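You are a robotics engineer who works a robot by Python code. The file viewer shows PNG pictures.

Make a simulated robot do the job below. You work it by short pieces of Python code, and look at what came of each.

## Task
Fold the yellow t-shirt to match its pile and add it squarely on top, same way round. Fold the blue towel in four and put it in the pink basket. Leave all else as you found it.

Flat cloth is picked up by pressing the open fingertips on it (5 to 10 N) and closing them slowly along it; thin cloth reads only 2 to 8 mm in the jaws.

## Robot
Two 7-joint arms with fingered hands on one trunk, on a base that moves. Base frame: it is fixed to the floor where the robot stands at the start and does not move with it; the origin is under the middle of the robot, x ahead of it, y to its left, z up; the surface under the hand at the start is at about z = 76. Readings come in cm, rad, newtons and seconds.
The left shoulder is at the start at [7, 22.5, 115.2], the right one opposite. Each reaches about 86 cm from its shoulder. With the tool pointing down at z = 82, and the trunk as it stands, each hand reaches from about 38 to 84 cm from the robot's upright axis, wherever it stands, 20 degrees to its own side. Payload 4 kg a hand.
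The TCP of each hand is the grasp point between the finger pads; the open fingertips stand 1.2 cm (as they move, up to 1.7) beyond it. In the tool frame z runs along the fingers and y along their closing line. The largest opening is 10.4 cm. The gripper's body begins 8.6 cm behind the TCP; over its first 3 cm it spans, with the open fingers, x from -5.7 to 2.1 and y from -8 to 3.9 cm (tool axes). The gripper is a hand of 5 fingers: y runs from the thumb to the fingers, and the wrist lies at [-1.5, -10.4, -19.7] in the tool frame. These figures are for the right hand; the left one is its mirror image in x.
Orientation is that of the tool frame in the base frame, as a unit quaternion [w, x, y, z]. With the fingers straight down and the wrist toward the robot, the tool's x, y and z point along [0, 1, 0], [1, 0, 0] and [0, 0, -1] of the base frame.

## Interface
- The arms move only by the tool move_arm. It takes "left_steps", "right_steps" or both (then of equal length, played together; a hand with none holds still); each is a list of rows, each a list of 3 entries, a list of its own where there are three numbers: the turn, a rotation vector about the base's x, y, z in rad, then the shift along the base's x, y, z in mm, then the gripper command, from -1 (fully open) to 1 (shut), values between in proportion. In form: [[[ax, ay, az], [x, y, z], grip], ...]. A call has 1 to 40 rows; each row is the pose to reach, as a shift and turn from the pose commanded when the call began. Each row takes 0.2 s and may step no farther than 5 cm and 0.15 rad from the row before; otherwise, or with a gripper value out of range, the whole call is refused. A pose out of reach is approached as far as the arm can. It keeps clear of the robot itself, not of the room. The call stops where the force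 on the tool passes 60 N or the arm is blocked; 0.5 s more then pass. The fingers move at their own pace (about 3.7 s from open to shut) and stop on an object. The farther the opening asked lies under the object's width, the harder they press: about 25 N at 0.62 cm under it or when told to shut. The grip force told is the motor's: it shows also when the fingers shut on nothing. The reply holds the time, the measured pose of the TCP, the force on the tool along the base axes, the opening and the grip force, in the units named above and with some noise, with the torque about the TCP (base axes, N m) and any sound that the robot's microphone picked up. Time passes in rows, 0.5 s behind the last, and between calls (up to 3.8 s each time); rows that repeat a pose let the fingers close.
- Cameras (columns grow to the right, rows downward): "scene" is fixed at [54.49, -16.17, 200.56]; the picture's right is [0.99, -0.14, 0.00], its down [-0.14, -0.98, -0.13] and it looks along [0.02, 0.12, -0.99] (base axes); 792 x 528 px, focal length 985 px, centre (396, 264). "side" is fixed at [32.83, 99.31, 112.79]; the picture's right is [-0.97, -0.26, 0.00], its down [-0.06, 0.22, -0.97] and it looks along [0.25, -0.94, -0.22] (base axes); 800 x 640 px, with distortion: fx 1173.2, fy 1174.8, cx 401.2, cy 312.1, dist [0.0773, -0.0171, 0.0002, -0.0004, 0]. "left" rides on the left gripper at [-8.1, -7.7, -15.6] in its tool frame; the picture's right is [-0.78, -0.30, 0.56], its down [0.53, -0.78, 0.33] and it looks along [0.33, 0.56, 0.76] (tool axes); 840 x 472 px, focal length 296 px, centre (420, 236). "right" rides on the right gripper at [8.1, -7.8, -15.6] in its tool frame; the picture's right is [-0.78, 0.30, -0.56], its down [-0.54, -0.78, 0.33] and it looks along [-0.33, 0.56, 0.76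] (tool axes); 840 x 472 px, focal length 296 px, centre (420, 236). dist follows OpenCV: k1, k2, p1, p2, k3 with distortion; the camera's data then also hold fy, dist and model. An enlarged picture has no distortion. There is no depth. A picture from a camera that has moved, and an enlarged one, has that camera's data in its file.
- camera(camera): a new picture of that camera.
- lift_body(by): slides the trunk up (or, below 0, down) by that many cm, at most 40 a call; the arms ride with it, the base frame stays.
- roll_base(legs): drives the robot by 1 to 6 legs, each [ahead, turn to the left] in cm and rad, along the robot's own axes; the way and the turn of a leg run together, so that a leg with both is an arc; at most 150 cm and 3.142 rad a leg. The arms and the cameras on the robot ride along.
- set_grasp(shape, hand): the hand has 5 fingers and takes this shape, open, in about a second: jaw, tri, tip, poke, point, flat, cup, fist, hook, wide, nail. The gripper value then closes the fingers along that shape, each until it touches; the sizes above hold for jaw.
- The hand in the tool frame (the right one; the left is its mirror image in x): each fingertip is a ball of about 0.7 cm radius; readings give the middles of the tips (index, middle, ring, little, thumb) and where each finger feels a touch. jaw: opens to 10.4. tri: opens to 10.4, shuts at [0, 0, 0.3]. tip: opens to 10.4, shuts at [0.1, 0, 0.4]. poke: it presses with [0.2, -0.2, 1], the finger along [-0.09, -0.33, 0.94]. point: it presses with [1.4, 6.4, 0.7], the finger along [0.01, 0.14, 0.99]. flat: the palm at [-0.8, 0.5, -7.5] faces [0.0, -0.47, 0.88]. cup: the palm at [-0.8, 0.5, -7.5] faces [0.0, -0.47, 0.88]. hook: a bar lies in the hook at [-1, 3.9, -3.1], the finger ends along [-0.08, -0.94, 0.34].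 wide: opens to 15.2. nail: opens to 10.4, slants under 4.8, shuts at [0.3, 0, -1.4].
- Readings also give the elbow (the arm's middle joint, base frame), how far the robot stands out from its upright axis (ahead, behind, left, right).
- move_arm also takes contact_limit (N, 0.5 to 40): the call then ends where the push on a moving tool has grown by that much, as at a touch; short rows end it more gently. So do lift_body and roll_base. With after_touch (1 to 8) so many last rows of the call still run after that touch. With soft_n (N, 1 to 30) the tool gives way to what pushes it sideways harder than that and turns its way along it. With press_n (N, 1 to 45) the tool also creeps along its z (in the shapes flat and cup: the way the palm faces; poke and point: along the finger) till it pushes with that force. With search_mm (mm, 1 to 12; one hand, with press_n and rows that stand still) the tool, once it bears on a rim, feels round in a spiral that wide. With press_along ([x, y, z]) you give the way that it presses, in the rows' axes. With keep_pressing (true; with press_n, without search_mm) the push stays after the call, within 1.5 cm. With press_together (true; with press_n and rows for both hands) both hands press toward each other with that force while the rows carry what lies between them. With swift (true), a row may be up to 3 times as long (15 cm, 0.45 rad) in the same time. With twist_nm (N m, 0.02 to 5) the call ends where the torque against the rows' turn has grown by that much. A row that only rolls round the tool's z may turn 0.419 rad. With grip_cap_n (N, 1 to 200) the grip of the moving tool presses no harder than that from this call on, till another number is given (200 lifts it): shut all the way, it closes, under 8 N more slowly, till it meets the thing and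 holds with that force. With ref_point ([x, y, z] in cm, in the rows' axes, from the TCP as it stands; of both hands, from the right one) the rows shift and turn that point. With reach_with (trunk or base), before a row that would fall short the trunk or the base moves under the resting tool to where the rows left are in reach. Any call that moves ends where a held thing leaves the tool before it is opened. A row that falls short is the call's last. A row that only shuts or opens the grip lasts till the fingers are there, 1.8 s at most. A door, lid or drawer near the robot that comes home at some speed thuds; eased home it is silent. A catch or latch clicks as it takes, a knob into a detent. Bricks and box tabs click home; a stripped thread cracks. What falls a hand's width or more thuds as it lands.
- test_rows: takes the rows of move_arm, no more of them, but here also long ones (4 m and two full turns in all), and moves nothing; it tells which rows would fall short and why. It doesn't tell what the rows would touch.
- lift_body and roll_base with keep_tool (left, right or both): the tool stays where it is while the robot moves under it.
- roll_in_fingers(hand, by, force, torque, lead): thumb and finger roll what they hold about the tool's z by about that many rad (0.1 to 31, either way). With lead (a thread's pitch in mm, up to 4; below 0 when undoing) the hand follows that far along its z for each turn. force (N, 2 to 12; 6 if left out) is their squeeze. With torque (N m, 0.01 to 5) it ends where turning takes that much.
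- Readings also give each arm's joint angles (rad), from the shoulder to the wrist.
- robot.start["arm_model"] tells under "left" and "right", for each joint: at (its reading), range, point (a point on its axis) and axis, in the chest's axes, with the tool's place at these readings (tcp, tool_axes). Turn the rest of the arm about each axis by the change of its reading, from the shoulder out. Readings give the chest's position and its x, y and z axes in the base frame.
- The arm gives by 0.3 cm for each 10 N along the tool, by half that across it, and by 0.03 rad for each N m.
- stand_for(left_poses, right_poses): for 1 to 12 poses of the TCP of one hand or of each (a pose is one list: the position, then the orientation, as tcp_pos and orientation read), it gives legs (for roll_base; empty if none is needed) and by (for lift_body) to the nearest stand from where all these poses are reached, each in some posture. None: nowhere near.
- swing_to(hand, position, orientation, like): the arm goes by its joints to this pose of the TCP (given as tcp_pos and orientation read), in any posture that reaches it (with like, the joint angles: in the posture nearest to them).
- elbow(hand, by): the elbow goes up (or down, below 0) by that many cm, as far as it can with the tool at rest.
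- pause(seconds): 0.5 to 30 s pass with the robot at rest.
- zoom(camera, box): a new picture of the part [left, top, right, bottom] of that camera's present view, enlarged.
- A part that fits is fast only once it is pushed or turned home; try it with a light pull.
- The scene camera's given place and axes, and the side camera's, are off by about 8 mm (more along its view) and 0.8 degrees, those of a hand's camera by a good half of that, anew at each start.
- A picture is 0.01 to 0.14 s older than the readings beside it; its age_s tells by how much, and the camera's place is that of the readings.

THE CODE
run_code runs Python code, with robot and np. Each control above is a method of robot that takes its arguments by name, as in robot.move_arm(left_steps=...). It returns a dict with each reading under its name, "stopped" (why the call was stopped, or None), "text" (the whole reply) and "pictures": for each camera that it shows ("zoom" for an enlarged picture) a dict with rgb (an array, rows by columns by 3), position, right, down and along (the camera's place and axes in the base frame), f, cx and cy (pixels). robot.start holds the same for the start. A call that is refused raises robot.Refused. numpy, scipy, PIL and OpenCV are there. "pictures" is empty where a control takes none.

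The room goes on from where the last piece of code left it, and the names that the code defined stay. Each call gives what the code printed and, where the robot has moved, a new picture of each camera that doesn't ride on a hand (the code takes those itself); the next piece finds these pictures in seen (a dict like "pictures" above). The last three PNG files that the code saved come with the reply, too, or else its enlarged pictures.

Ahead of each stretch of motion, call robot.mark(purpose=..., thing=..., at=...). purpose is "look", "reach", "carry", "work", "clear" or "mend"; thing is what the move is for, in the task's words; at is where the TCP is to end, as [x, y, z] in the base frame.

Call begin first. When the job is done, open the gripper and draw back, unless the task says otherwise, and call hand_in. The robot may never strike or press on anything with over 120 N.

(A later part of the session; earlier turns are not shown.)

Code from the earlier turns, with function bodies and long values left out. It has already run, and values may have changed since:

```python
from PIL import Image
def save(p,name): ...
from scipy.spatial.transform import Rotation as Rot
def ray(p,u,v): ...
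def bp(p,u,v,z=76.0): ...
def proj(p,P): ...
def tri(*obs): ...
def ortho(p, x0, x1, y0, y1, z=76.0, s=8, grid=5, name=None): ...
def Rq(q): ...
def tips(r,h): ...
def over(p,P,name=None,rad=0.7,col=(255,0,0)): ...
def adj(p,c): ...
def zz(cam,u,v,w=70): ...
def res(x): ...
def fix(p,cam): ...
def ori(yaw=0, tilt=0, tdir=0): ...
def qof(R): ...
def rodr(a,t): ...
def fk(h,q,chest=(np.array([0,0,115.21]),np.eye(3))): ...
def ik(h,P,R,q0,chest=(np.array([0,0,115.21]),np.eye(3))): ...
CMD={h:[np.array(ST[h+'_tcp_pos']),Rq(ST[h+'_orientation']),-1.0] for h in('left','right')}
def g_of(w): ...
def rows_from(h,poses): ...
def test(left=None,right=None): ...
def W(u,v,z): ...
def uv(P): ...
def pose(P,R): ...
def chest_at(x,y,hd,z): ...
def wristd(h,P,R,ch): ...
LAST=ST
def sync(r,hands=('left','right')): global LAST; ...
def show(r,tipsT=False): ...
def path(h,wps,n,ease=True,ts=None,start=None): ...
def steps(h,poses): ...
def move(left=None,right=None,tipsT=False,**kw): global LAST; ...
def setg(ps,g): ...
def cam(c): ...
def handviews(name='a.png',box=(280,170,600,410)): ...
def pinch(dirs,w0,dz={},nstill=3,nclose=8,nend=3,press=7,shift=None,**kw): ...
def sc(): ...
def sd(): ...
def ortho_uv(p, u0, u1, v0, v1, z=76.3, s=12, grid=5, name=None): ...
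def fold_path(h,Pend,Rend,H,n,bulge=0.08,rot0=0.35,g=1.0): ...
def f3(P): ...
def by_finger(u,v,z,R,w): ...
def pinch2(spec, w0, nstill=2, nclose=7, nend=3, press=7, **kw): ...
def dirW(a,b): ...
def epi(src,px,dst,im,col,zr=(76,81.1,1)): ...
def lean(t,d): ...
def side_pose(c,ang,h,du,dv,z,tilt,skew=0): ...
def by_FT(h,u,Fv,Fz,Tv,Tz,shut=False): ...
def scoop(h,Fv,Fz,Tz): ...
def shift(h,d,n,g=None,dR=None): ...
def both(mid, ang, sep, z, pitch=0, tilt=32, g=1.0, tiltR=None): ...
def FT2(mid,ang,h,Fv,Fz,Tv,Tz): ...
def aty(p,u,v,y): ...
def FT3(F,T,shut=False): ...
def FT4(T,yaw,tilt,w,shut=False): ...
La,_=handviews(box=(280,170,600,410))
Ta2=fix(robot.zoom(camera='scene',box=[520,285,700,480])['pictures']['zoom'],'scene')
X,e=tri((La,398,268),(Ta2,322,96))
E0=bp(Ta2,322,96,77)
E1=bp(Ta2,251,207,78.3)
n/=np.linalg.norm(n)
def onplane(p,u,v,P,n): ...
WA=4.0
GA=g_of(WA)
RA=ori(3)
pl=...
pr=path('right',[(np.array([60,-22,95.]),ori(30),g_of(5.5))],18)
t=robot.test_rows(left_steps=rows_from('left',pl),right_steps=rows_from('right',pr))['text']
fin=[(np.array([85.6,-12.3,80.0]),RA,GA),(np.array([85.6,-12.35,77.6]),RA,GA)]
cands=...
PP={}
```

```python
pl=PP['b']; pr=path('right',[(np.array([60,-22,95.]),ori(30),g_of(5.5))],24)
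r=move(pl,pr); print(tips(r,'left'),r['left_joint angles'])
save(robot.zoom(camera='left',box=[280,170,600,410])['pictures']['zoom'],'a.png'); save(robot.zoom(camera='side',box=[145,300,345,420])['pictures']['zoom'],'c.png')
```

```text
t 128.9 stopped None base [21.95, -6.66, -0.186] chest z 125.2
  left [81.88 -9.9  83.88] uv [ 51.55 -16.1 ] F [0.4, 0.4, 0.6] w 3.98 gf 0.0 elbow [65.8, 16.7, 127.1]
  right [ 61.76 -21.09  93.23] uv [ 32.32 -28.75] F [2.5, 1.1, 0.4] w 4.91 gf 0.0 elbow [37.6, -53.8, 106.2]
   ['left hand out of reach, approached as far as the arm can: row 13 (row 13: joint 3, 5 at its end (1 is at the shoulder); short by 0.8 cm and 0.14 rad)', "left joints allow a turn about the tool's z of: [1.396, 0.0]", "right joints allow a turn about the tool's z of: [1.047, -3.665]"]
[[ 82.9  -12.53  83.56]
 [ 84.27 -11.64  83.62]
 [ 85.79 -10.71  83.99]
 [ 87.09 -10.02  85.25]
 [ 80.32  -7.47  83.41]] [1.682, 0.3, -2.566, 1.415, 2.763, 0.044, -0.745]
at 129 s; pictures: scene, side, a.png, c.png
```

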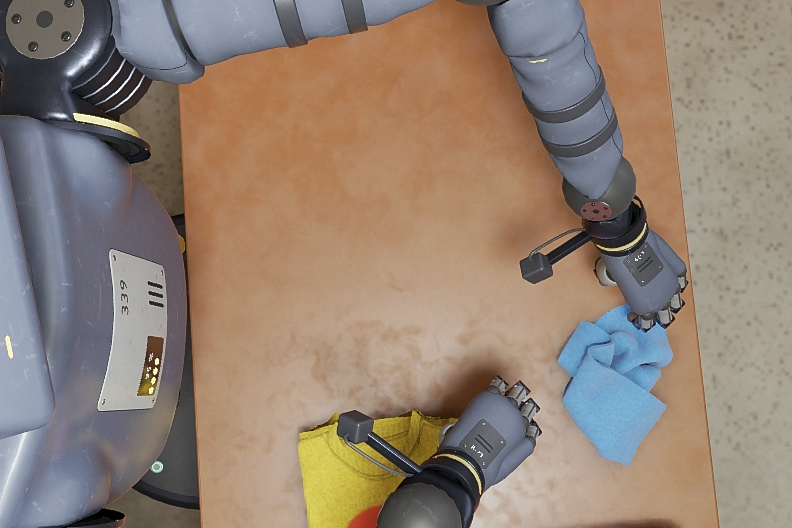

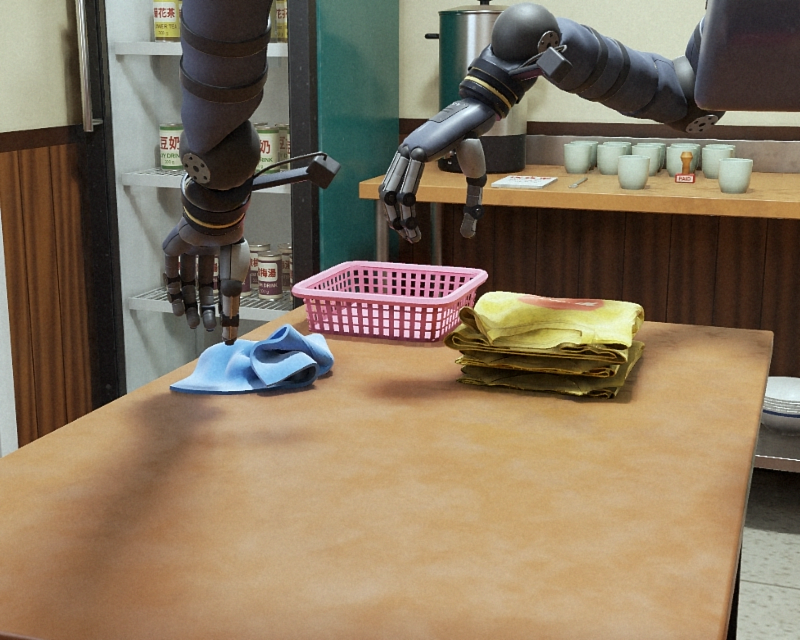

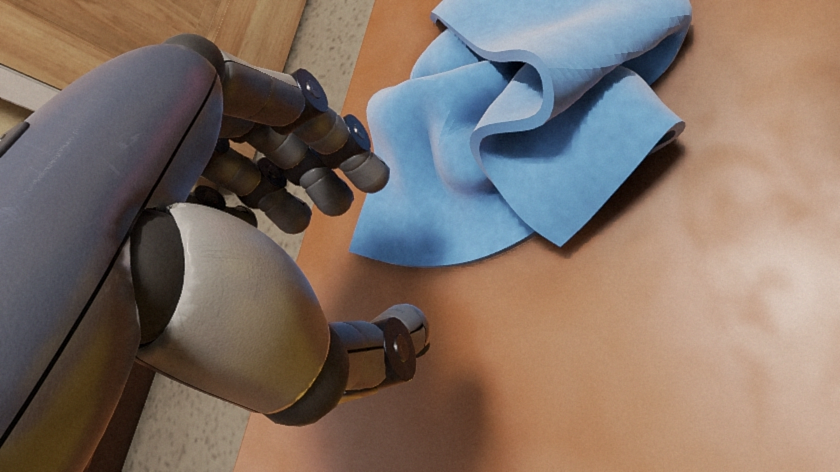

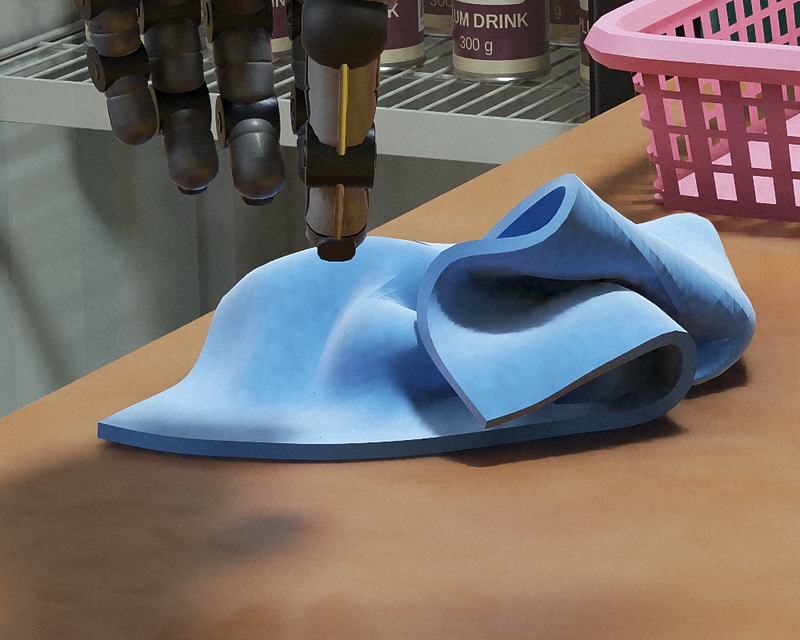

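```python
sync(LAST); CMD['left'][2]=GA; CMD['right'][2]=g_of(5)
ch=(np.array(LAST['chest position']),np.array(LAST['chest axes']).T)
q0=np.array(LAST['left_joint angles']); print(fk('left',q0,ch)[0])
for zt in(83,86):
  for seed in([0.9,0.3,-1.0,1.1,0.6,-1.0,0.3],[1.3,0.3,-1.7,1.2,1.0,-0.6,0.5],[1.4,0.3,-2.0,1.2,1.3,-0.4,0.6]):
    q1,e=ik('left',np.array([85.4,-12.0,zt]),RA,np.array(seed),ch)
    tr=[fk('left',q0+(q1-q0)*s,ch) for s in np.linspace(0,1,7)]
    print(zt,q1,round(e,2),'elbow',tr[-1][2][3].round(0)); print('   ',[t_[0].round(0).tolist() for t_ in tr])
```

```text
[81.88 -9.84 83.85]
83 [ 0.74  0.17 -0.93  1.27  0.11 -1.32  1.07] 0.0 elbow [ 56.  14. 102.]
    [[82.0, -10.0, 84.0], [73.0, -18.0, 83.0], [69.0, -23.0, 83.0], [69.0, -25.0, 84.0], [73.0, -25.0, 84.0], [80.0, -21.0, 84.0], [85.0, -12.0, 83.0]]
83 [ 1.16  0.29 -1.64  1.27  0.56 -1.17  1.52] 0.0 elbow [ 63.  16. 112.]
    [[82.0, -10.0, 84.0], [76.0, -14.0, 83.0], [73.0, -15.0, 82.0], [72.0, -16.0, 81.0], [75.0, -15.0, 81.0], [80.0, -14.0, 81.0], [85.0, -12.0, 83.0]]
83 [ 1.36  0.25 -1.98  1.27  0.75 -1.04  1.71] 0.0 elbow [ 65.  14. 118.]
    [[82.0, -10.0, 84.0], [77.0, -13.0, 83.0], [75.0, -13.0, 82.0], [74.0, -13.0, 81.0], [76.0, -12.0, 80.0], [80.0, -12.0, 81.0], [85.0, -12.0, 83.0]]
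86 [ 0.78  0.19 -0.93  1.34  0.15 -1.39  1.07] 0.0 elbow [ 57.  14. 103.]
    [[82.0, -10.0, 84.0], [73.0, -18.0, 83.0], [68.0, -22.0, 84.0], [68.0, -25.0, 85.0], [72.0, -24.0, 85.0], [79.0, -21.0, 86.0], [85.0, -12.0, 86.0]]
86 [ 1.21  0.32 -1.64  1.34  0.6  -1.22  1.51] 0.0 elbow [ 64.  17. 114.]
    [[82.0, -10.0, 84.0], [76.0, -14.0, 83.0], [72.0, -15.0, 83.0], [72.0, -15.0, 82.0], [74.0, -15.0, 82.0], [79.0, -14.0, 83.0], [85.0, -12.0, 86.0]]
86 [ 1.43  0.27 -1.99  1.34  0.8  -1.07  1.7 ] 0.0 elbow [ 66.  15. 120.]
    [[82.0, -10.0, 84.0], [77.0, -13.0, 83.0], [74.0, -13.0, 83.0], [74.0, -13.0, 82.0], [76.0, -12.0, 82.0], [80.0, -12.0, 83.0], [85.0, -12.0, 86.0]]
at 129 s; pictures: none, as the robot has not moved
```

```python
for P_,yw in(((83,-10,86),-45),((84,-10,87),-30),((84.5,-10.5,88),-15)):
  for seed in([1.6,0.3,-2.4,1.4,1.2,-0.3,0.9],[1.4,0.3,-2.0,1.3,1.0,-0.5,0.9]):
    q1,e=ik('left',np.array(P_,float),ori(yw),np.array(seed),ch)
    tr=[fk('left',q0+(q1-q0)*s,ch) for s in np.linspace(0,1,7)]
    print(P_,yw,q1,round(e,2),'elbow',tr[-1][2][3].round(0)); print('   ',[t_[0].round(0).tolist() for t_ in tr])
```

```text
(83, -10, 86) -45 [ 1.62  0.41 -2.29  1.46  1.   -0.35  1.  ] 0.0 elbow [ 65.  20. 125.]
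    [[82.0, -10.0, 84.0], [80.0, -11.0, 84.0], [79.0, -11.0, 84.0], [79.0, -11.0, 84.0], [79.0, -10.0, 85.0], [81.0, -10.0, 85.0], [83.0, -10.0, 86.0]]
(83, -10, 86) -45 [ 1.48  0.49 -2.07  1.46  1.02 -0.48  0.8 ] 0.0 elbow [ 65.  22. 122.]
    [[82.0, -10.0, 84.0], [80.0, -11.0, 84.0], [78.0, -12.0, 84.0], [78.0, -12.0, 84.0], [78.0, -11.0, 84.0], [80.0, -11.0, 85.0], [83.0, -10.0, 86.0]]
(84, -10, 87) -30 [ 1.6   0.4  -2.22  1.49  0.86 -0.57  1.33] 0.0 elbow [ 66.  20. 125.]
    [[82.0, -10.0, 84.0], [79.0, -11.0, 84.0], [78.0, -11.0, 84.0], [77.0, -11.0, 84.0], [78.0, -10.0, 84.0], [81.0, -10.0, 85.0], [84.0, -10.0, 87.0]]
(84, -10, 87) -30 [ 1.45  0.48 -1.97  1.49  0.83 -0.7   1.14] 0.0 elbow [ 65.  22. 121.]
    [[82.0, -10.0, 84.0], [78.0, -12.0, 84.0], [76.0, -12.0, 84.0], [76.0, -12.0, 84.0], [77.0, -11.0, 84.0], [80.0, -11.0, 85.0], [84.0, -10.0, 87.0]]
(84.5, -10.5, 88) -15 [ 1.63  0.33 -2.24  1.49  0.86 -0.76  1.6 ] 0.0 elbow [ 66.  17. 126.]
    [[82.0, -10.0, 84.0], [78.0, -11.0, 84.0], [76.0, -11.0, 84.0], [76.0, -11.0, 84.0], [77.0, -10.0, 84.0], [80.0, -10.0, 85.0], [85.0, -11.0, 88.0]]
(84.5, -10.5, 88) -15 [ 1.45  0.42 -1.95  1.49  0.78 -0.91  1.41] 0.0 elbow [ 65.  20. 121.]
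    [[82.0, -10.0, 84.0], [77.0, -12.0, 84.0], [75.0, -13.0, 84.0], [74.0, -12.0, 84.0], [76.0, -11.0, 84.0], [79.0, -11.0, 85.0], [85.0, -11.0, 88.0]]
at 129 s; pictures: none, as the robot has not moved
```

```python
robot.mark(purpose='reach',thing='blue towel',at=[85.6,-12.35,77.6])
r=robot.swing_to(hand='left',position=[84,-10,86.5],orientation=qof(ori(-35)),like=[1.6,0.4,-2.24,1.48,0.9,-0.5,1.22]); sync(r,('left',)); show(r); print(r['left_joint angles'])
pl=path('left',[(np.array([85.4,-11.8,82.5]),ori(-3),GA),(np.array([85.6,-12.3,80.0]),RA,GA),(np.array([85.6,-12.35,77.6]),RA,GA)],10,ts=[.55,.78,1])
t=robot.test_rows(left_steps=rows_from('left',pl))['text']; print(steps('left',pl),t)
if t.startswith('every'):
    r=move(pl,None); print(tips(r,'left'),r['left_joint angles'])
    save(robot.zoom(camera='left',box=[280,170,600,410])['pictures']['zoom'],'a.png'); save(robot.zoom(camera='side',box=[145,300,345,420])['pictures']['zoom'],'c.png')
```

```text
t 132.0 stopped None base [21.95, -6.66, -0.186] chest z 124.92
  left [ 84.05 -10.04  86.49] uv [ 53.73 -16.08] F [0.5, -0.3, 0.5] w 3.98 gf 0.1 elbow [65.4, 20.3, 123.9]
  right [ 61.81 -21.13  93.23] uv [ 32.37 -28.79] F [1.4, 1.0, 0.4] w 4.91 gf 0.2 elbow [37.6, -53.8, 105.9]
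[1.574, 0.426, -2.187, 1.47, 0.908, -0.525, 1.162]
(1.39, 0.128) every row is in reach
left fingertips at the last pose, as now bent (base frame): [[88.3, -12.8, 77.2], [88.2, -11.1, 77.2], [88.2, -9.4, 77.6], [88.3, -8.0, 78.8], [82.8, -12.5, 77.3]]
t 134.3 stopped None base [21.95, -6.66, -0.186] chest z 125.17
  left [ 85.56 -12.29  77.61] uv [ 55.4  -18.21] F [1.1, -0.8, 0.5] w 3.98 gf 0.0 elbow [64.3, 11.8, 115.1]
  right [ 61.8  -21.13  93.21] uv [ 32.36 -28.79] F [1.3, 1.1, 0.7] w 4.91 gf 0.1 elbow [37.5, -53.8, 106.0]
   ["left joints allow a turn about the tool's z of: [0.873, -0.873]"]
[[ 88.33 -12.74  77.16]
 [ 88.25 -11.1   77.24]
 [ 88.24  -9.33  77.64]
 [ 88.36  -7.88  78.91]
 [ 82.65 -12.4   77.27]] [1.286, 0.164, -2.068, 1.112, 0.735, -0.925, 1.758]
at 134 s; pictures: scene, side, a.png, c.png
```

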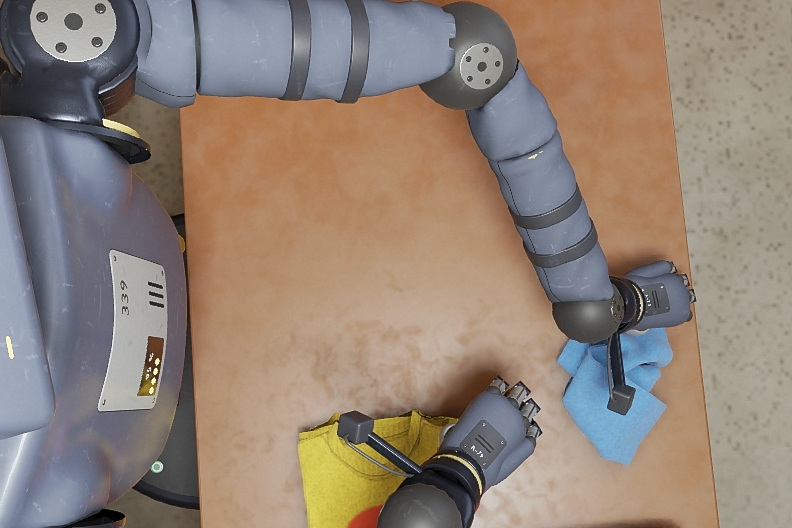

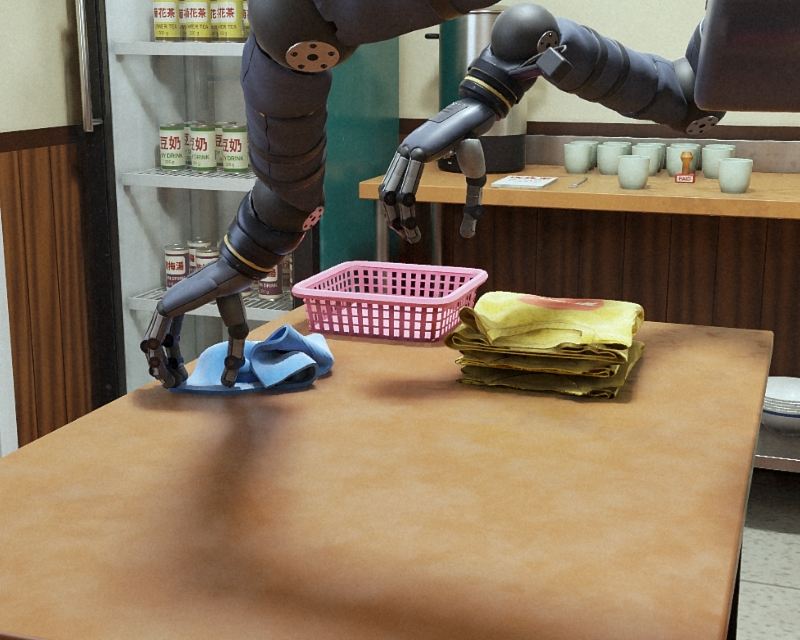

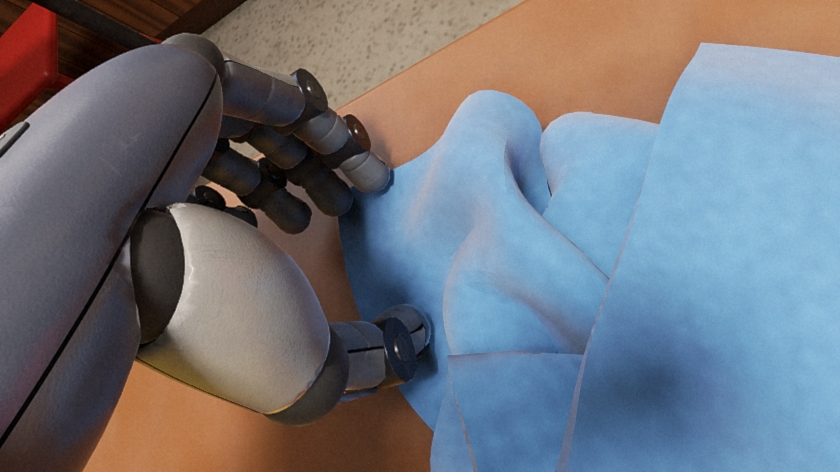

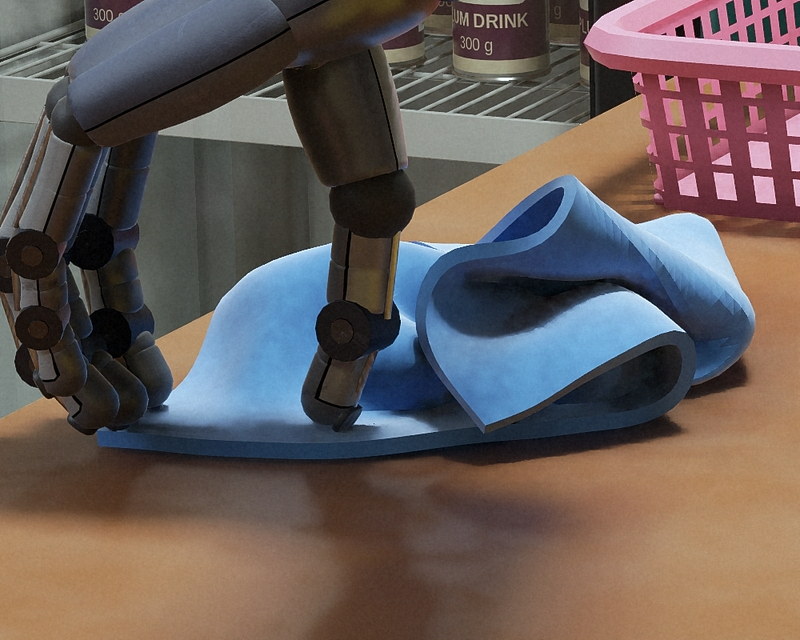

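```python
CMD['left'][0]=CMD['left'][0]+np.array([-0.15,0,-0.2])
r=pinch2({'left':(np.array([-1.0,0.0]),1.0)},WA,nstill=3,nclose=9,press=8,grip_cap_n=14)
save(robot.zoom(camera='left',box=[280,170,600,410])['pictures']['zoom'],'a.png'); save(robot.zoom(camera='side',box=[145,300,345,420])['pictures']['zoom'],'c.png')
```

```text
t 138.0 stopped None base [21.95, -6.66, -0.186] chest z 125.18
  left [ 84.79 -12.35  77.33] uv [ 54.64 -18.32] F [4.4, -0.9, 9.1] w 0.86 gf 13.7 elbow [64.2, 12.1, 114.7]
    tips [[-0.52, 1.16, 0.37], [1.07, 1.07, 0.44], [2.85, 0.75, -0.04], [4.26, 0.93, -1.25], [-0.16, -0.55, 0.1]]
  right [ 61.72 -21.12  93.24] uv [ 32.28 -28.78] F [1.3, 0.9, 1.0] w 4.91 gf 0.1 elbow [37.5, -53.8, 106.0]
    tips [[0.63, 3.16, 0.41], [-1.14, 3.22, 0.43], [-2.77, 3.23, -0.07], [-4.26, 3.31, -1.2], [-0.01, -3.35, 0.23]]
   ["left joints allow a turn about the tool's z of: [0.873, -0.873]"]
at 138 s; pictures: scene, side, a.png, c.png
```

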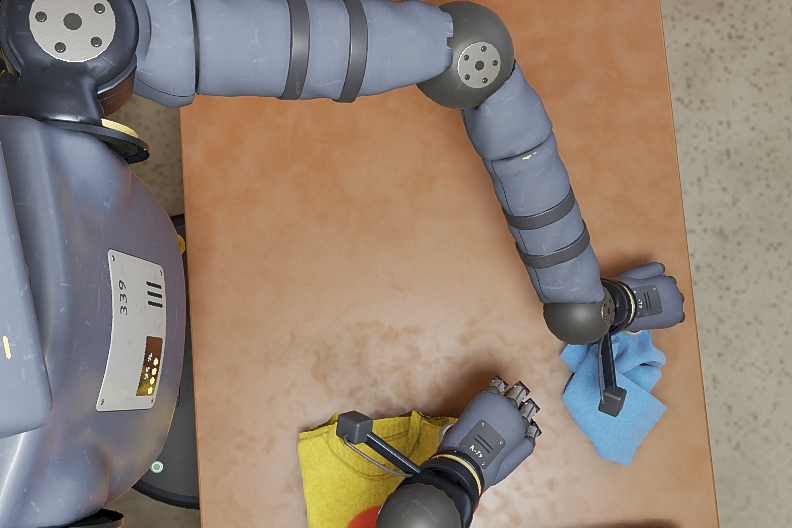

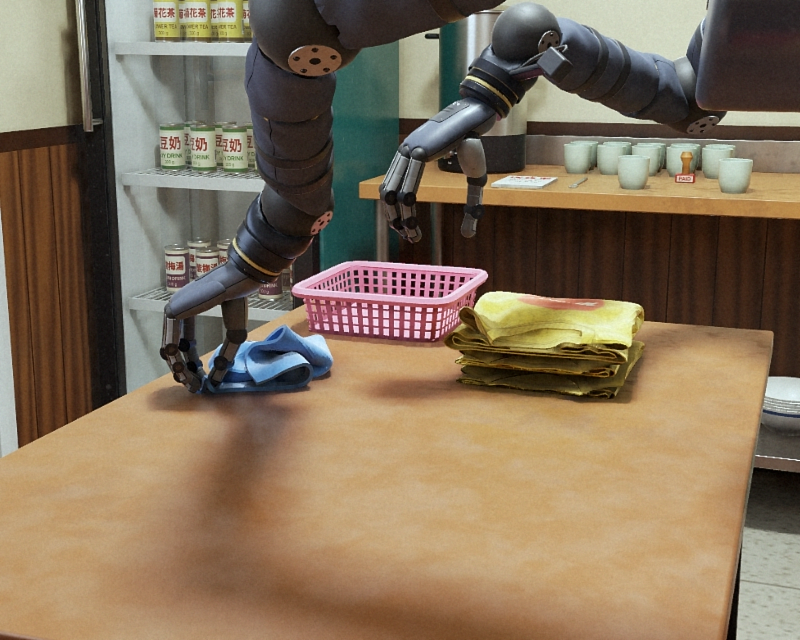

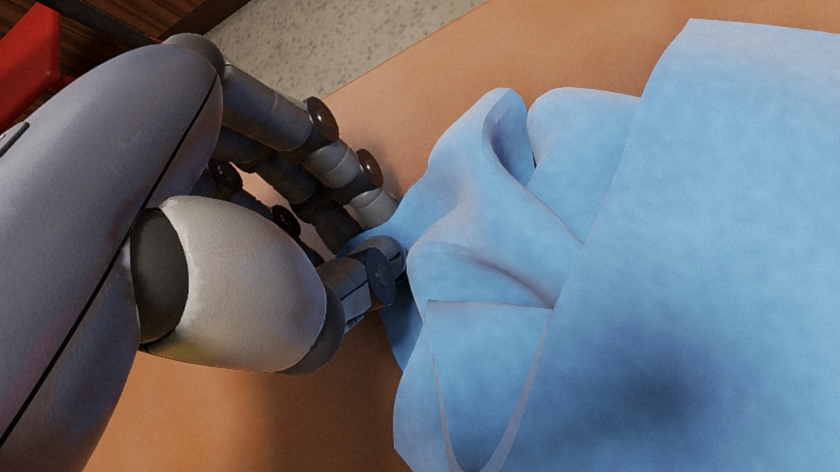

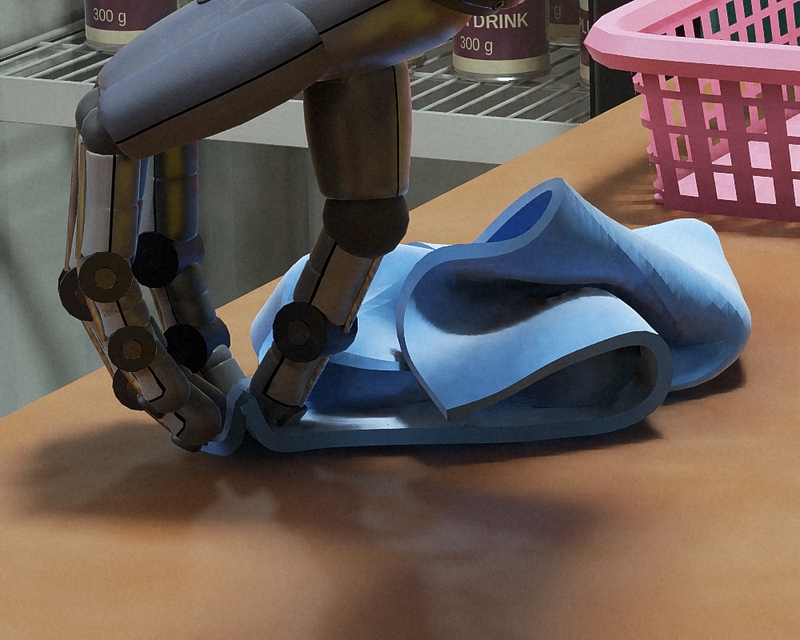

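```python
robot.mark(purpose='work',thing='blue towel',at=[74,8,113])
CMD['left'][0]=np.array(LAST['left_tcp_pos'],float)+np.array([0,0,-0.15])
pl=path('left',[(np.array([84,-12.3,82.]),RA,1),(np.array([81,-10,92.]),ori(0,5,-90),1),(np.array([77,-2,104.]),ori(-5,10,-90),1),(np.array([74,8,113.]),ori(-8,12,-90),1)],24,ts=[.2,.45,.72,1])
t=robot.test_rows(left_steps=rows_from('left',pl))['text']; print(steps('left',pl),t)
if t.startswith('every'):
    r=move(pl,None); print(r['left_joint angles'])
    Image.fromarray(np.vstack([cam('left')['rgb'],cam('right')['rgb']]).astype(np.uint8)).save('a.png')
```

```text
(3.1, 0.024) every row is in reach
left fingertips at the last pose, as now bent (base frame): [[74.9, 7.4, 112.1], [75.0, 9.0, 112.5], [74.8, 10.7, 113.2], [75.2, 11.7, 114.7], [73.2, 8.0, 112.6]]
t 143.3 stopped None base [21.95, -6.66, -0.186] chest z 125.2
  left [ 73.75   8.11 112.68] uv [42.11  1.26] F [-1.0, 1.5, -2.2] w 0.74 gf 13.4 elbow [55.0, 36.6, 135.0]
  right [ 61.78 -21.12  93.21] uv [ 32.34 -28.78] F [1.5, 1.4, 0.9] w 4.91 gf 0.1 elbow [37.5, -53.8, 106.1]
   ["left joints allow a turn about the tool's z of: [3.84, -2.094]"]
[2.115, 0.974, -1.936, 2.21, 1.218, -1.449, 1.218]
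at 143 s; pictures: scene, side, a.png
```

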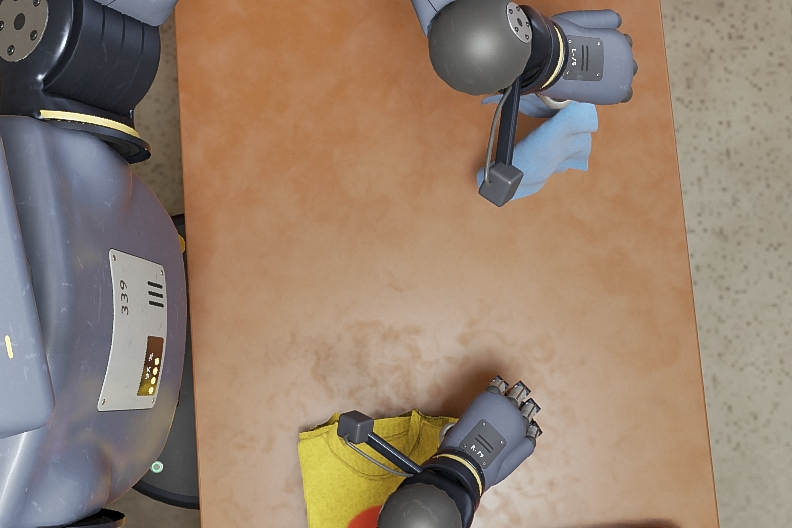

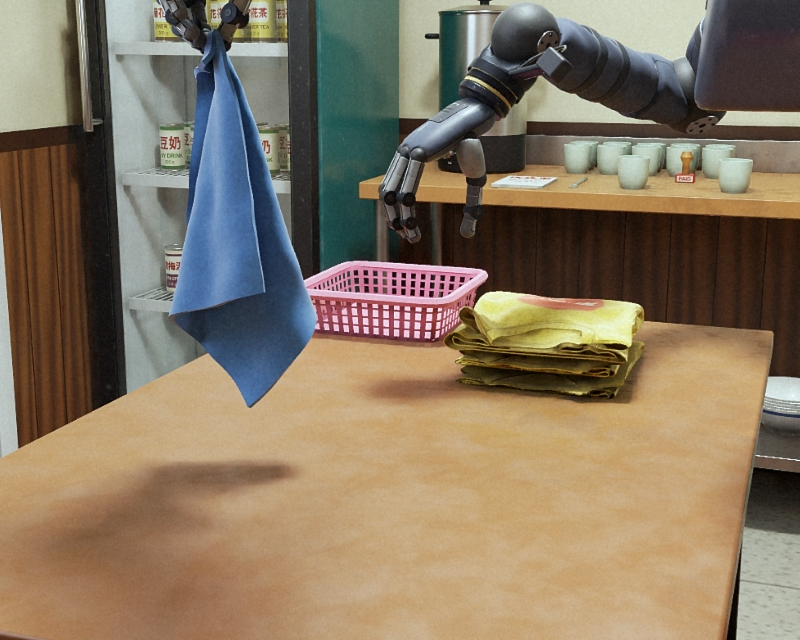

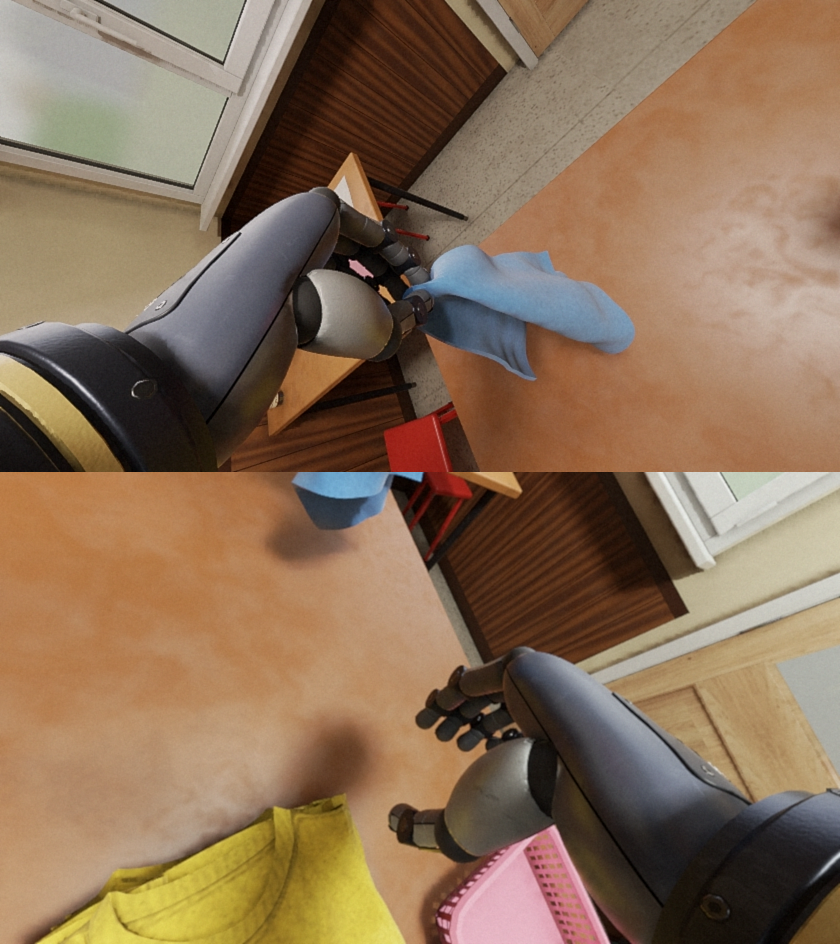

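```python
Ha=fix(robot.zoom(camera='scene',box=[440,70,650,215])['pictures']['zoom'],'scene')
Hb=fix(robot.zoom(camera='side',box=[110,200,390,424])['pictures']['zoom'],'side')
Hc=robot.zoom(camera='left',box=[390,220,670,390])['pictures']['zoom']
Hd=robot.zoom(camera='right',box=[270,0,450,100])['pictures']['zoom']
save(Ha,'a.png'); save(Hb,'b.png'); Image.fromarray(np.vstack([Hc['rgb'],Hd['rgb']]).astype(np.uint8)).save('c.png')
```

```text
at 147 s; pictures: a.png, b.png, c.png
```

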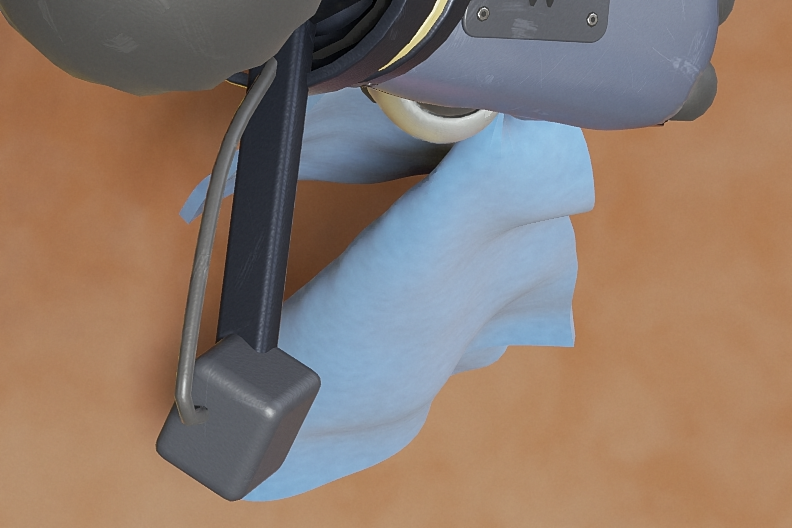

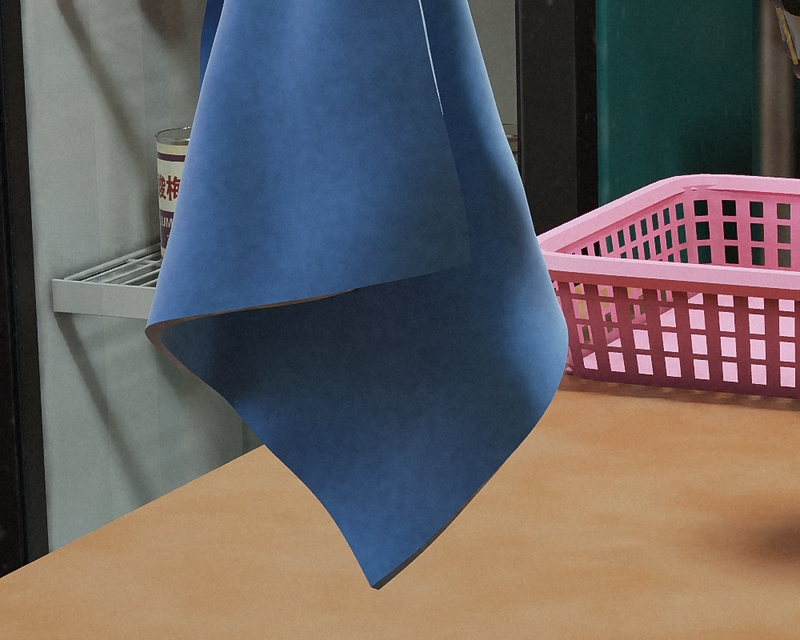

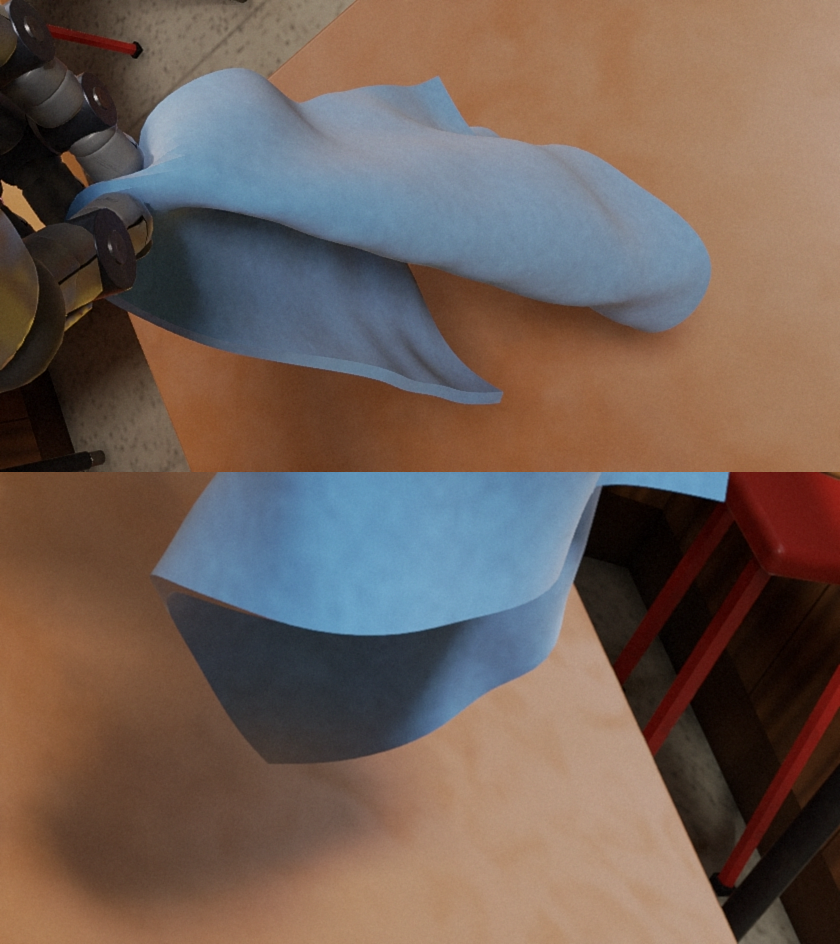

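```python
print('B',tri((Ha,186,220),(Hb,470,262),(Hc,501,398)))
print('D',tri((Ha,574,347),(Hc,438,77),(Hd,727,29)))
print('Dvalley',tri((Ha,508,346),(Hc,470,127),(Hd,603,13)))
print('C',tri((Hb,375,588),(Hd,270,291)))
print('lobe',tri((Ha,235,500),(Hb,567,340),(Hc,690,310),(Hd,153,103)))
print('edge bulge',tri((Ha,593,205),(Hc,240,69)))
print(tips(LAST,'left'))
save(robot.zoom(camera='side',box=[140,0,300,200])['pictures']['zoom'],'a.png')
```

```text
B (array([68.27, 10.62, 92.56]), [0.33, 0.04, 0.34])
D (array([79.15,  4.64, 93.07]), [0.23, 0.21, 0.04])
Dvalley (array([77.07,  5.39, 91.96]), [0.6, 0.12, 0.51])
C (array([72.94,  7.66, 81.38]), [0.1, 0.1])
lobe (array([67.7 ,  3.71, 88.74]), [2.03, 0.16, 0.69, 1.55])
edge bulge (array([ 76.94,   5.53, 107.76]), [0.23, 0.23])
[[ 74.79   7.58 112.17]
 [ 74.83   9.17 112.66]
 [ 74.79  10.8  113.36]
 [ 75.07  11.83 114.73]
 [ 73.18   8.05 112.57]]
at 149 s; pictures: a.png
```

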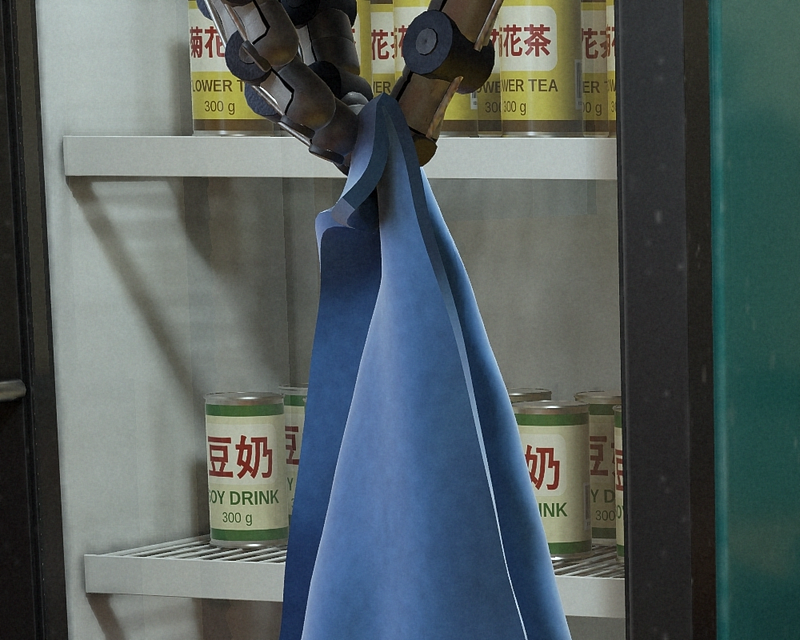

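```python
robot.mark(purpose='reach',thing='blue towel',at=[70.3,-3.5,94.5])
Rl=Rot.from_euler('z',-68,degrees=True)*CMD['left'][1]
pl=path('left',[(np.array([72.5,10,112.5]),Rl,1)],18)
G5=g_of(5.0)
pr=path('right',[(np.array([66,-13,95.]),ori(15,45,-90),G5),(np.array([70.5,-3.5,94.5]),ori(0,80,-90),G5)],18)
t=robot.test_rows(left_steps=rows_from('left',pl),right_steps=rows_from('right',pr))['text']; print(steps('left',pl),steps('right',pr),t)
if t.startswith('every'):
    r=move(pl,pr); print(r['left_joint angles'],r['right_joint angles'])
    Ha=fix(robot.zoom(camera='scene',box=[420,70,660,250])['pictures']['zoom'],'scene')
    Hb=fix(robot.zoom(camera='side',box=[130,200,410,424])['pictures']['zoom'],'side')
    Hc=cam('left'); Hd=cam('right')
    save(Ha,'a.png'); save(Hb,'b.png'); Image.fromarray(np.vstack([Hc['rgb'],Hd['rgb']]).astype(np.uint8)).save('c.png')
```

```text
(0.18, 0.084) (1.42, 0.118) every row is in reach
left fingertips at the last pose, as now bent (base frame): [[72.1, 8.9, 111.6], [73.7, 9.5, 112.1], [75.1, 10.1, 112.7], [76.2, 10.3, 114.2], [72.0, 10.5, 112.0]]
right fingertips at the last pose, as now bent (base frame): [[73.7, -3.1, 95.0], [73.7, -3.4, 93.3], [73.7, -4.0, 91.7], [73.9, -5.5, 90.5], [67.2, -3.3, 94.5]]
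t 153.3 stopped None base [21.95, -6.66, -0.186] chest z 125.22
  left [ 72.28  10.05 112.16] uv [40.5   3.09] F [0.4, -0.4, -0.6] w 0.47 gf 13.7 elbow [48.0, 43.2, 129.5]
  right [70.56 -3.58 94.5 ] uv [ 39.79 -10.63] F [-2.8, -1.1, -0.9] w 4.91 gf 0.0 elbow [34.8, -41.2, 95.8]
   ["left joints allow a turn about the tool's z of: [2.967, -2.793]", "right joints allow a turn about the tool's z of: [0.0, 0.0]"]
[2.061, 1.312, -1.895, 2.1, 1.817, -0.993, -0.457] [0.349, 0.321, -0.848, 1.656, 1.37, -0.354, 0.559]
at 153 s; pictures: scene, side, a.png, b.png, c.png
```

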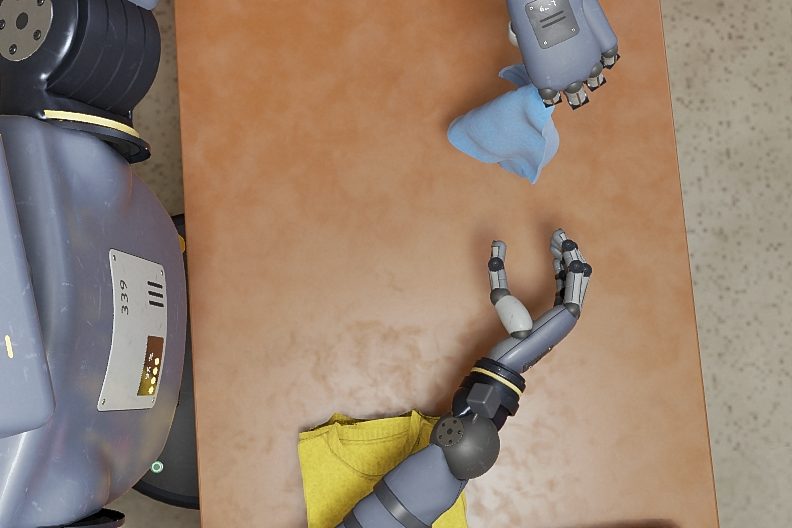

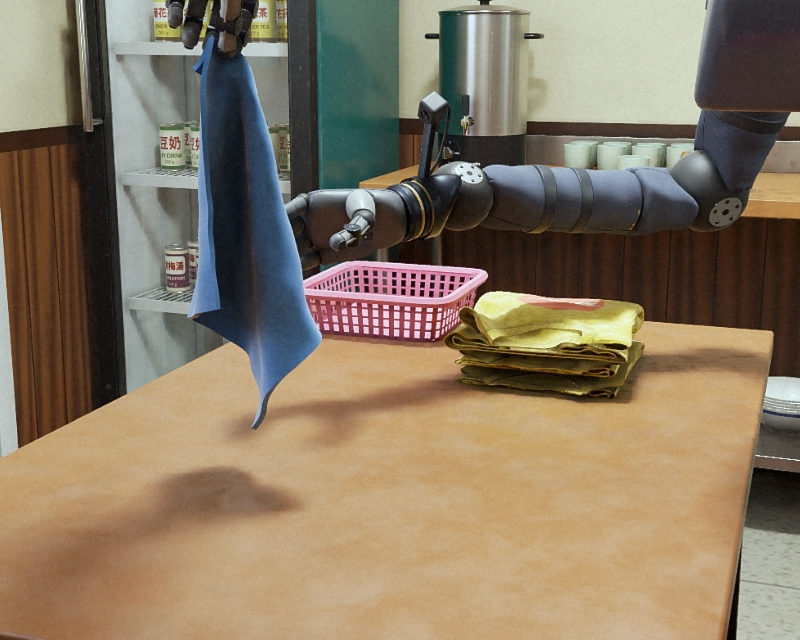

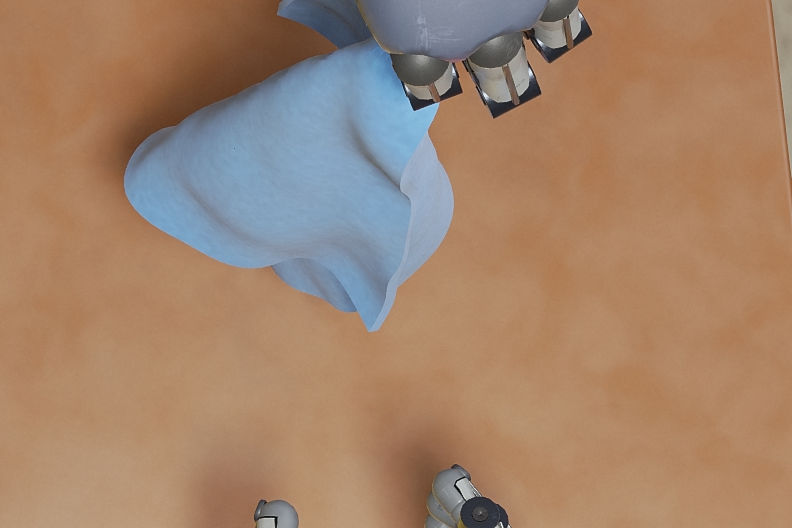

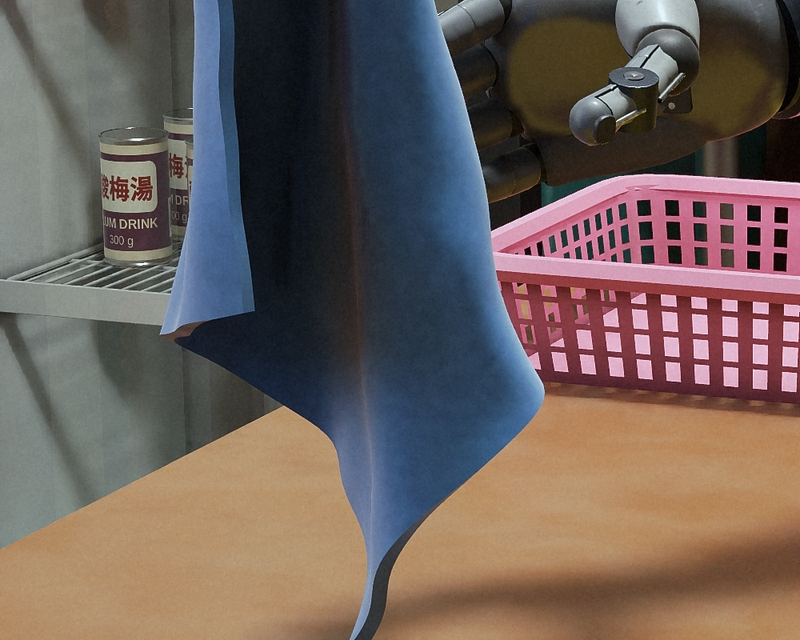

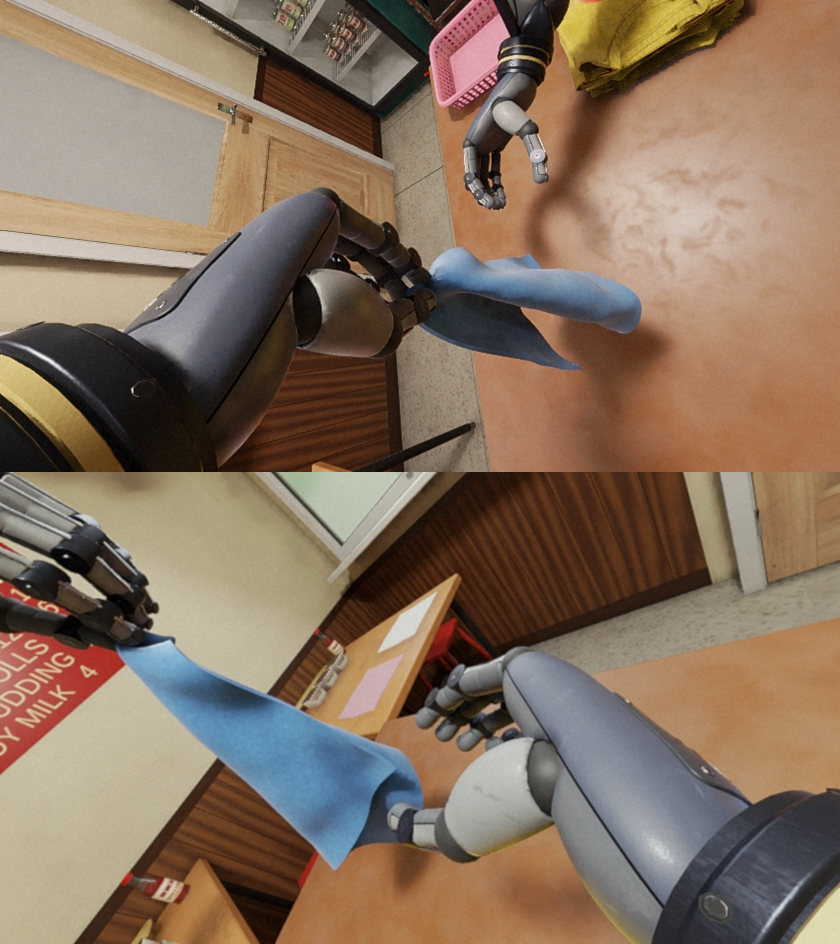

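```python
Dp,e=tri((Ha,373,331),(Hc,529,255),(Hd,396,295)); print('D',Dp,e)
print('valley',tri((Ha,330,265),(Hc,541,267),(Hd,375,312)))
print([bp(Ha,400,280,z_) for z_ in(96,98,100)],[bp(Ha,352,300,z_) for z_ in(91,92)],[bp(Ha,450,215,z_) for z_ in(89,91)])
print(LAST['left_fingertips'],LAST['left_grasp_force'])
save(robot.zoom(camera='left',box=[380,240,500,340])['pictures']['zoom'],'a.png')
```

```text
D [72.73  3.83 91.2 ] [0.24, 0.12, 0.14]
valley (array([71.44,  6.15, 91.46]), [0.5, 0.51, 0.31])
[array([72.99,  4.72, 96.  ]), array([72.63,  4.32, 98.  ]), array([ 72.28,   3.92, 100.  ])] [array([71.92,  5.23, 91.  ]), array([71.76,  5.03, 92.  ])] [array([76.63,  8.42, 89.  ]), array([76.23,  7.97, 91.  ])]
[[-0.59, 1.13, 0.47], [1.04, 0.64, 0.32], [2.79, 0.37, 0.05], [4.3, 0.54, -1.22], [-0.4, -0.42, 0.08]] 13.7
at 156 s; pictures: a.png
```

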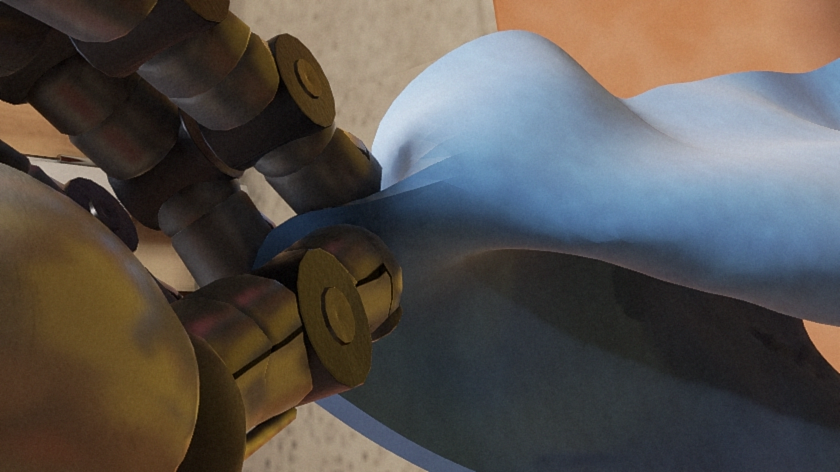

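```python
robot.mark(purpose='reach',thing='blue towel',at=[72.2,5.5,92.9])
RD=Rot.from_euler('z',18,degrees=True)*ori(0,80,-90); G4=g_of(4.0); PD=np.array([72.2,5.5,92.9])
pr=path('right',[(PD-RD.apply([0,0,4.0]),RD,G4),(PD,RD,G4)],9,ts=[.55,1])
pr+=[(PD,RD,g_of(w_)) for w_ in(3.3,2.6,1.9,1.2,0.5,0,0,0,0,0)]
t=robot.test_rows(right_steps=rows_from('right',pr))['text']; print(steps('right',pr),t)
if t.startswith('every'):
    r=move(None,pr,grip_cap_n=14,tipsT=True)
    save(robot.zoom(camera='right',box=[250,170,570,410])['pictures']['zoom'],'a.png'); save(robot.zoom(camera='scene',box=[420,70,660,250])['pictures']['zoom'],'b.png')
```

```text
(1.43, 0.078) every row is in reach
right fingertips at the last pose, as now bent (base frame): [[75.1, 6.9, 93.4], [75.2, 6.6, 91.7], [75.4, 6.0, 90.1], [76.0, 4.7, 88.9], [69.0, 4.7, 92.9]]
t 161.8 stopped None base [21.95, -6.66, -0.186] chest z 125.17
  left [ 72.28  10.03 112.15] uv [40.5   3.07] F [0.7, -0.3, 0.4] w 0.43 gf 14.3 elbow [48.0, 43.2, 129.5]
    tips [[-0.59, 1.13, 0.47], [1.04, 0.64, 0.32], [2.79, 0.37, 0.05], [4.3, 0.54, -1.22], [-0.4, -0.42, 0.08]]
  right [72.27  5.44 92.87] uv [40.83 -1.51] F [-2.3, -0.7, -1.1] w 0.74 gf 13.9 elbow [42.2, -33.1, 97.4]
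    tips [[0.43, 0.95, 0.39], [-1.07, 0.96, 0.19], [-2.77, 0.59, -0.01], [-4.22, 0.82, -1.16], [0.03, -0.42, 0.05]]
   ["right joints allow a turn about the tool's z of: [2.094, -0.524]"]
at 162 s; pictures: scene, side, a.png, b.png
```

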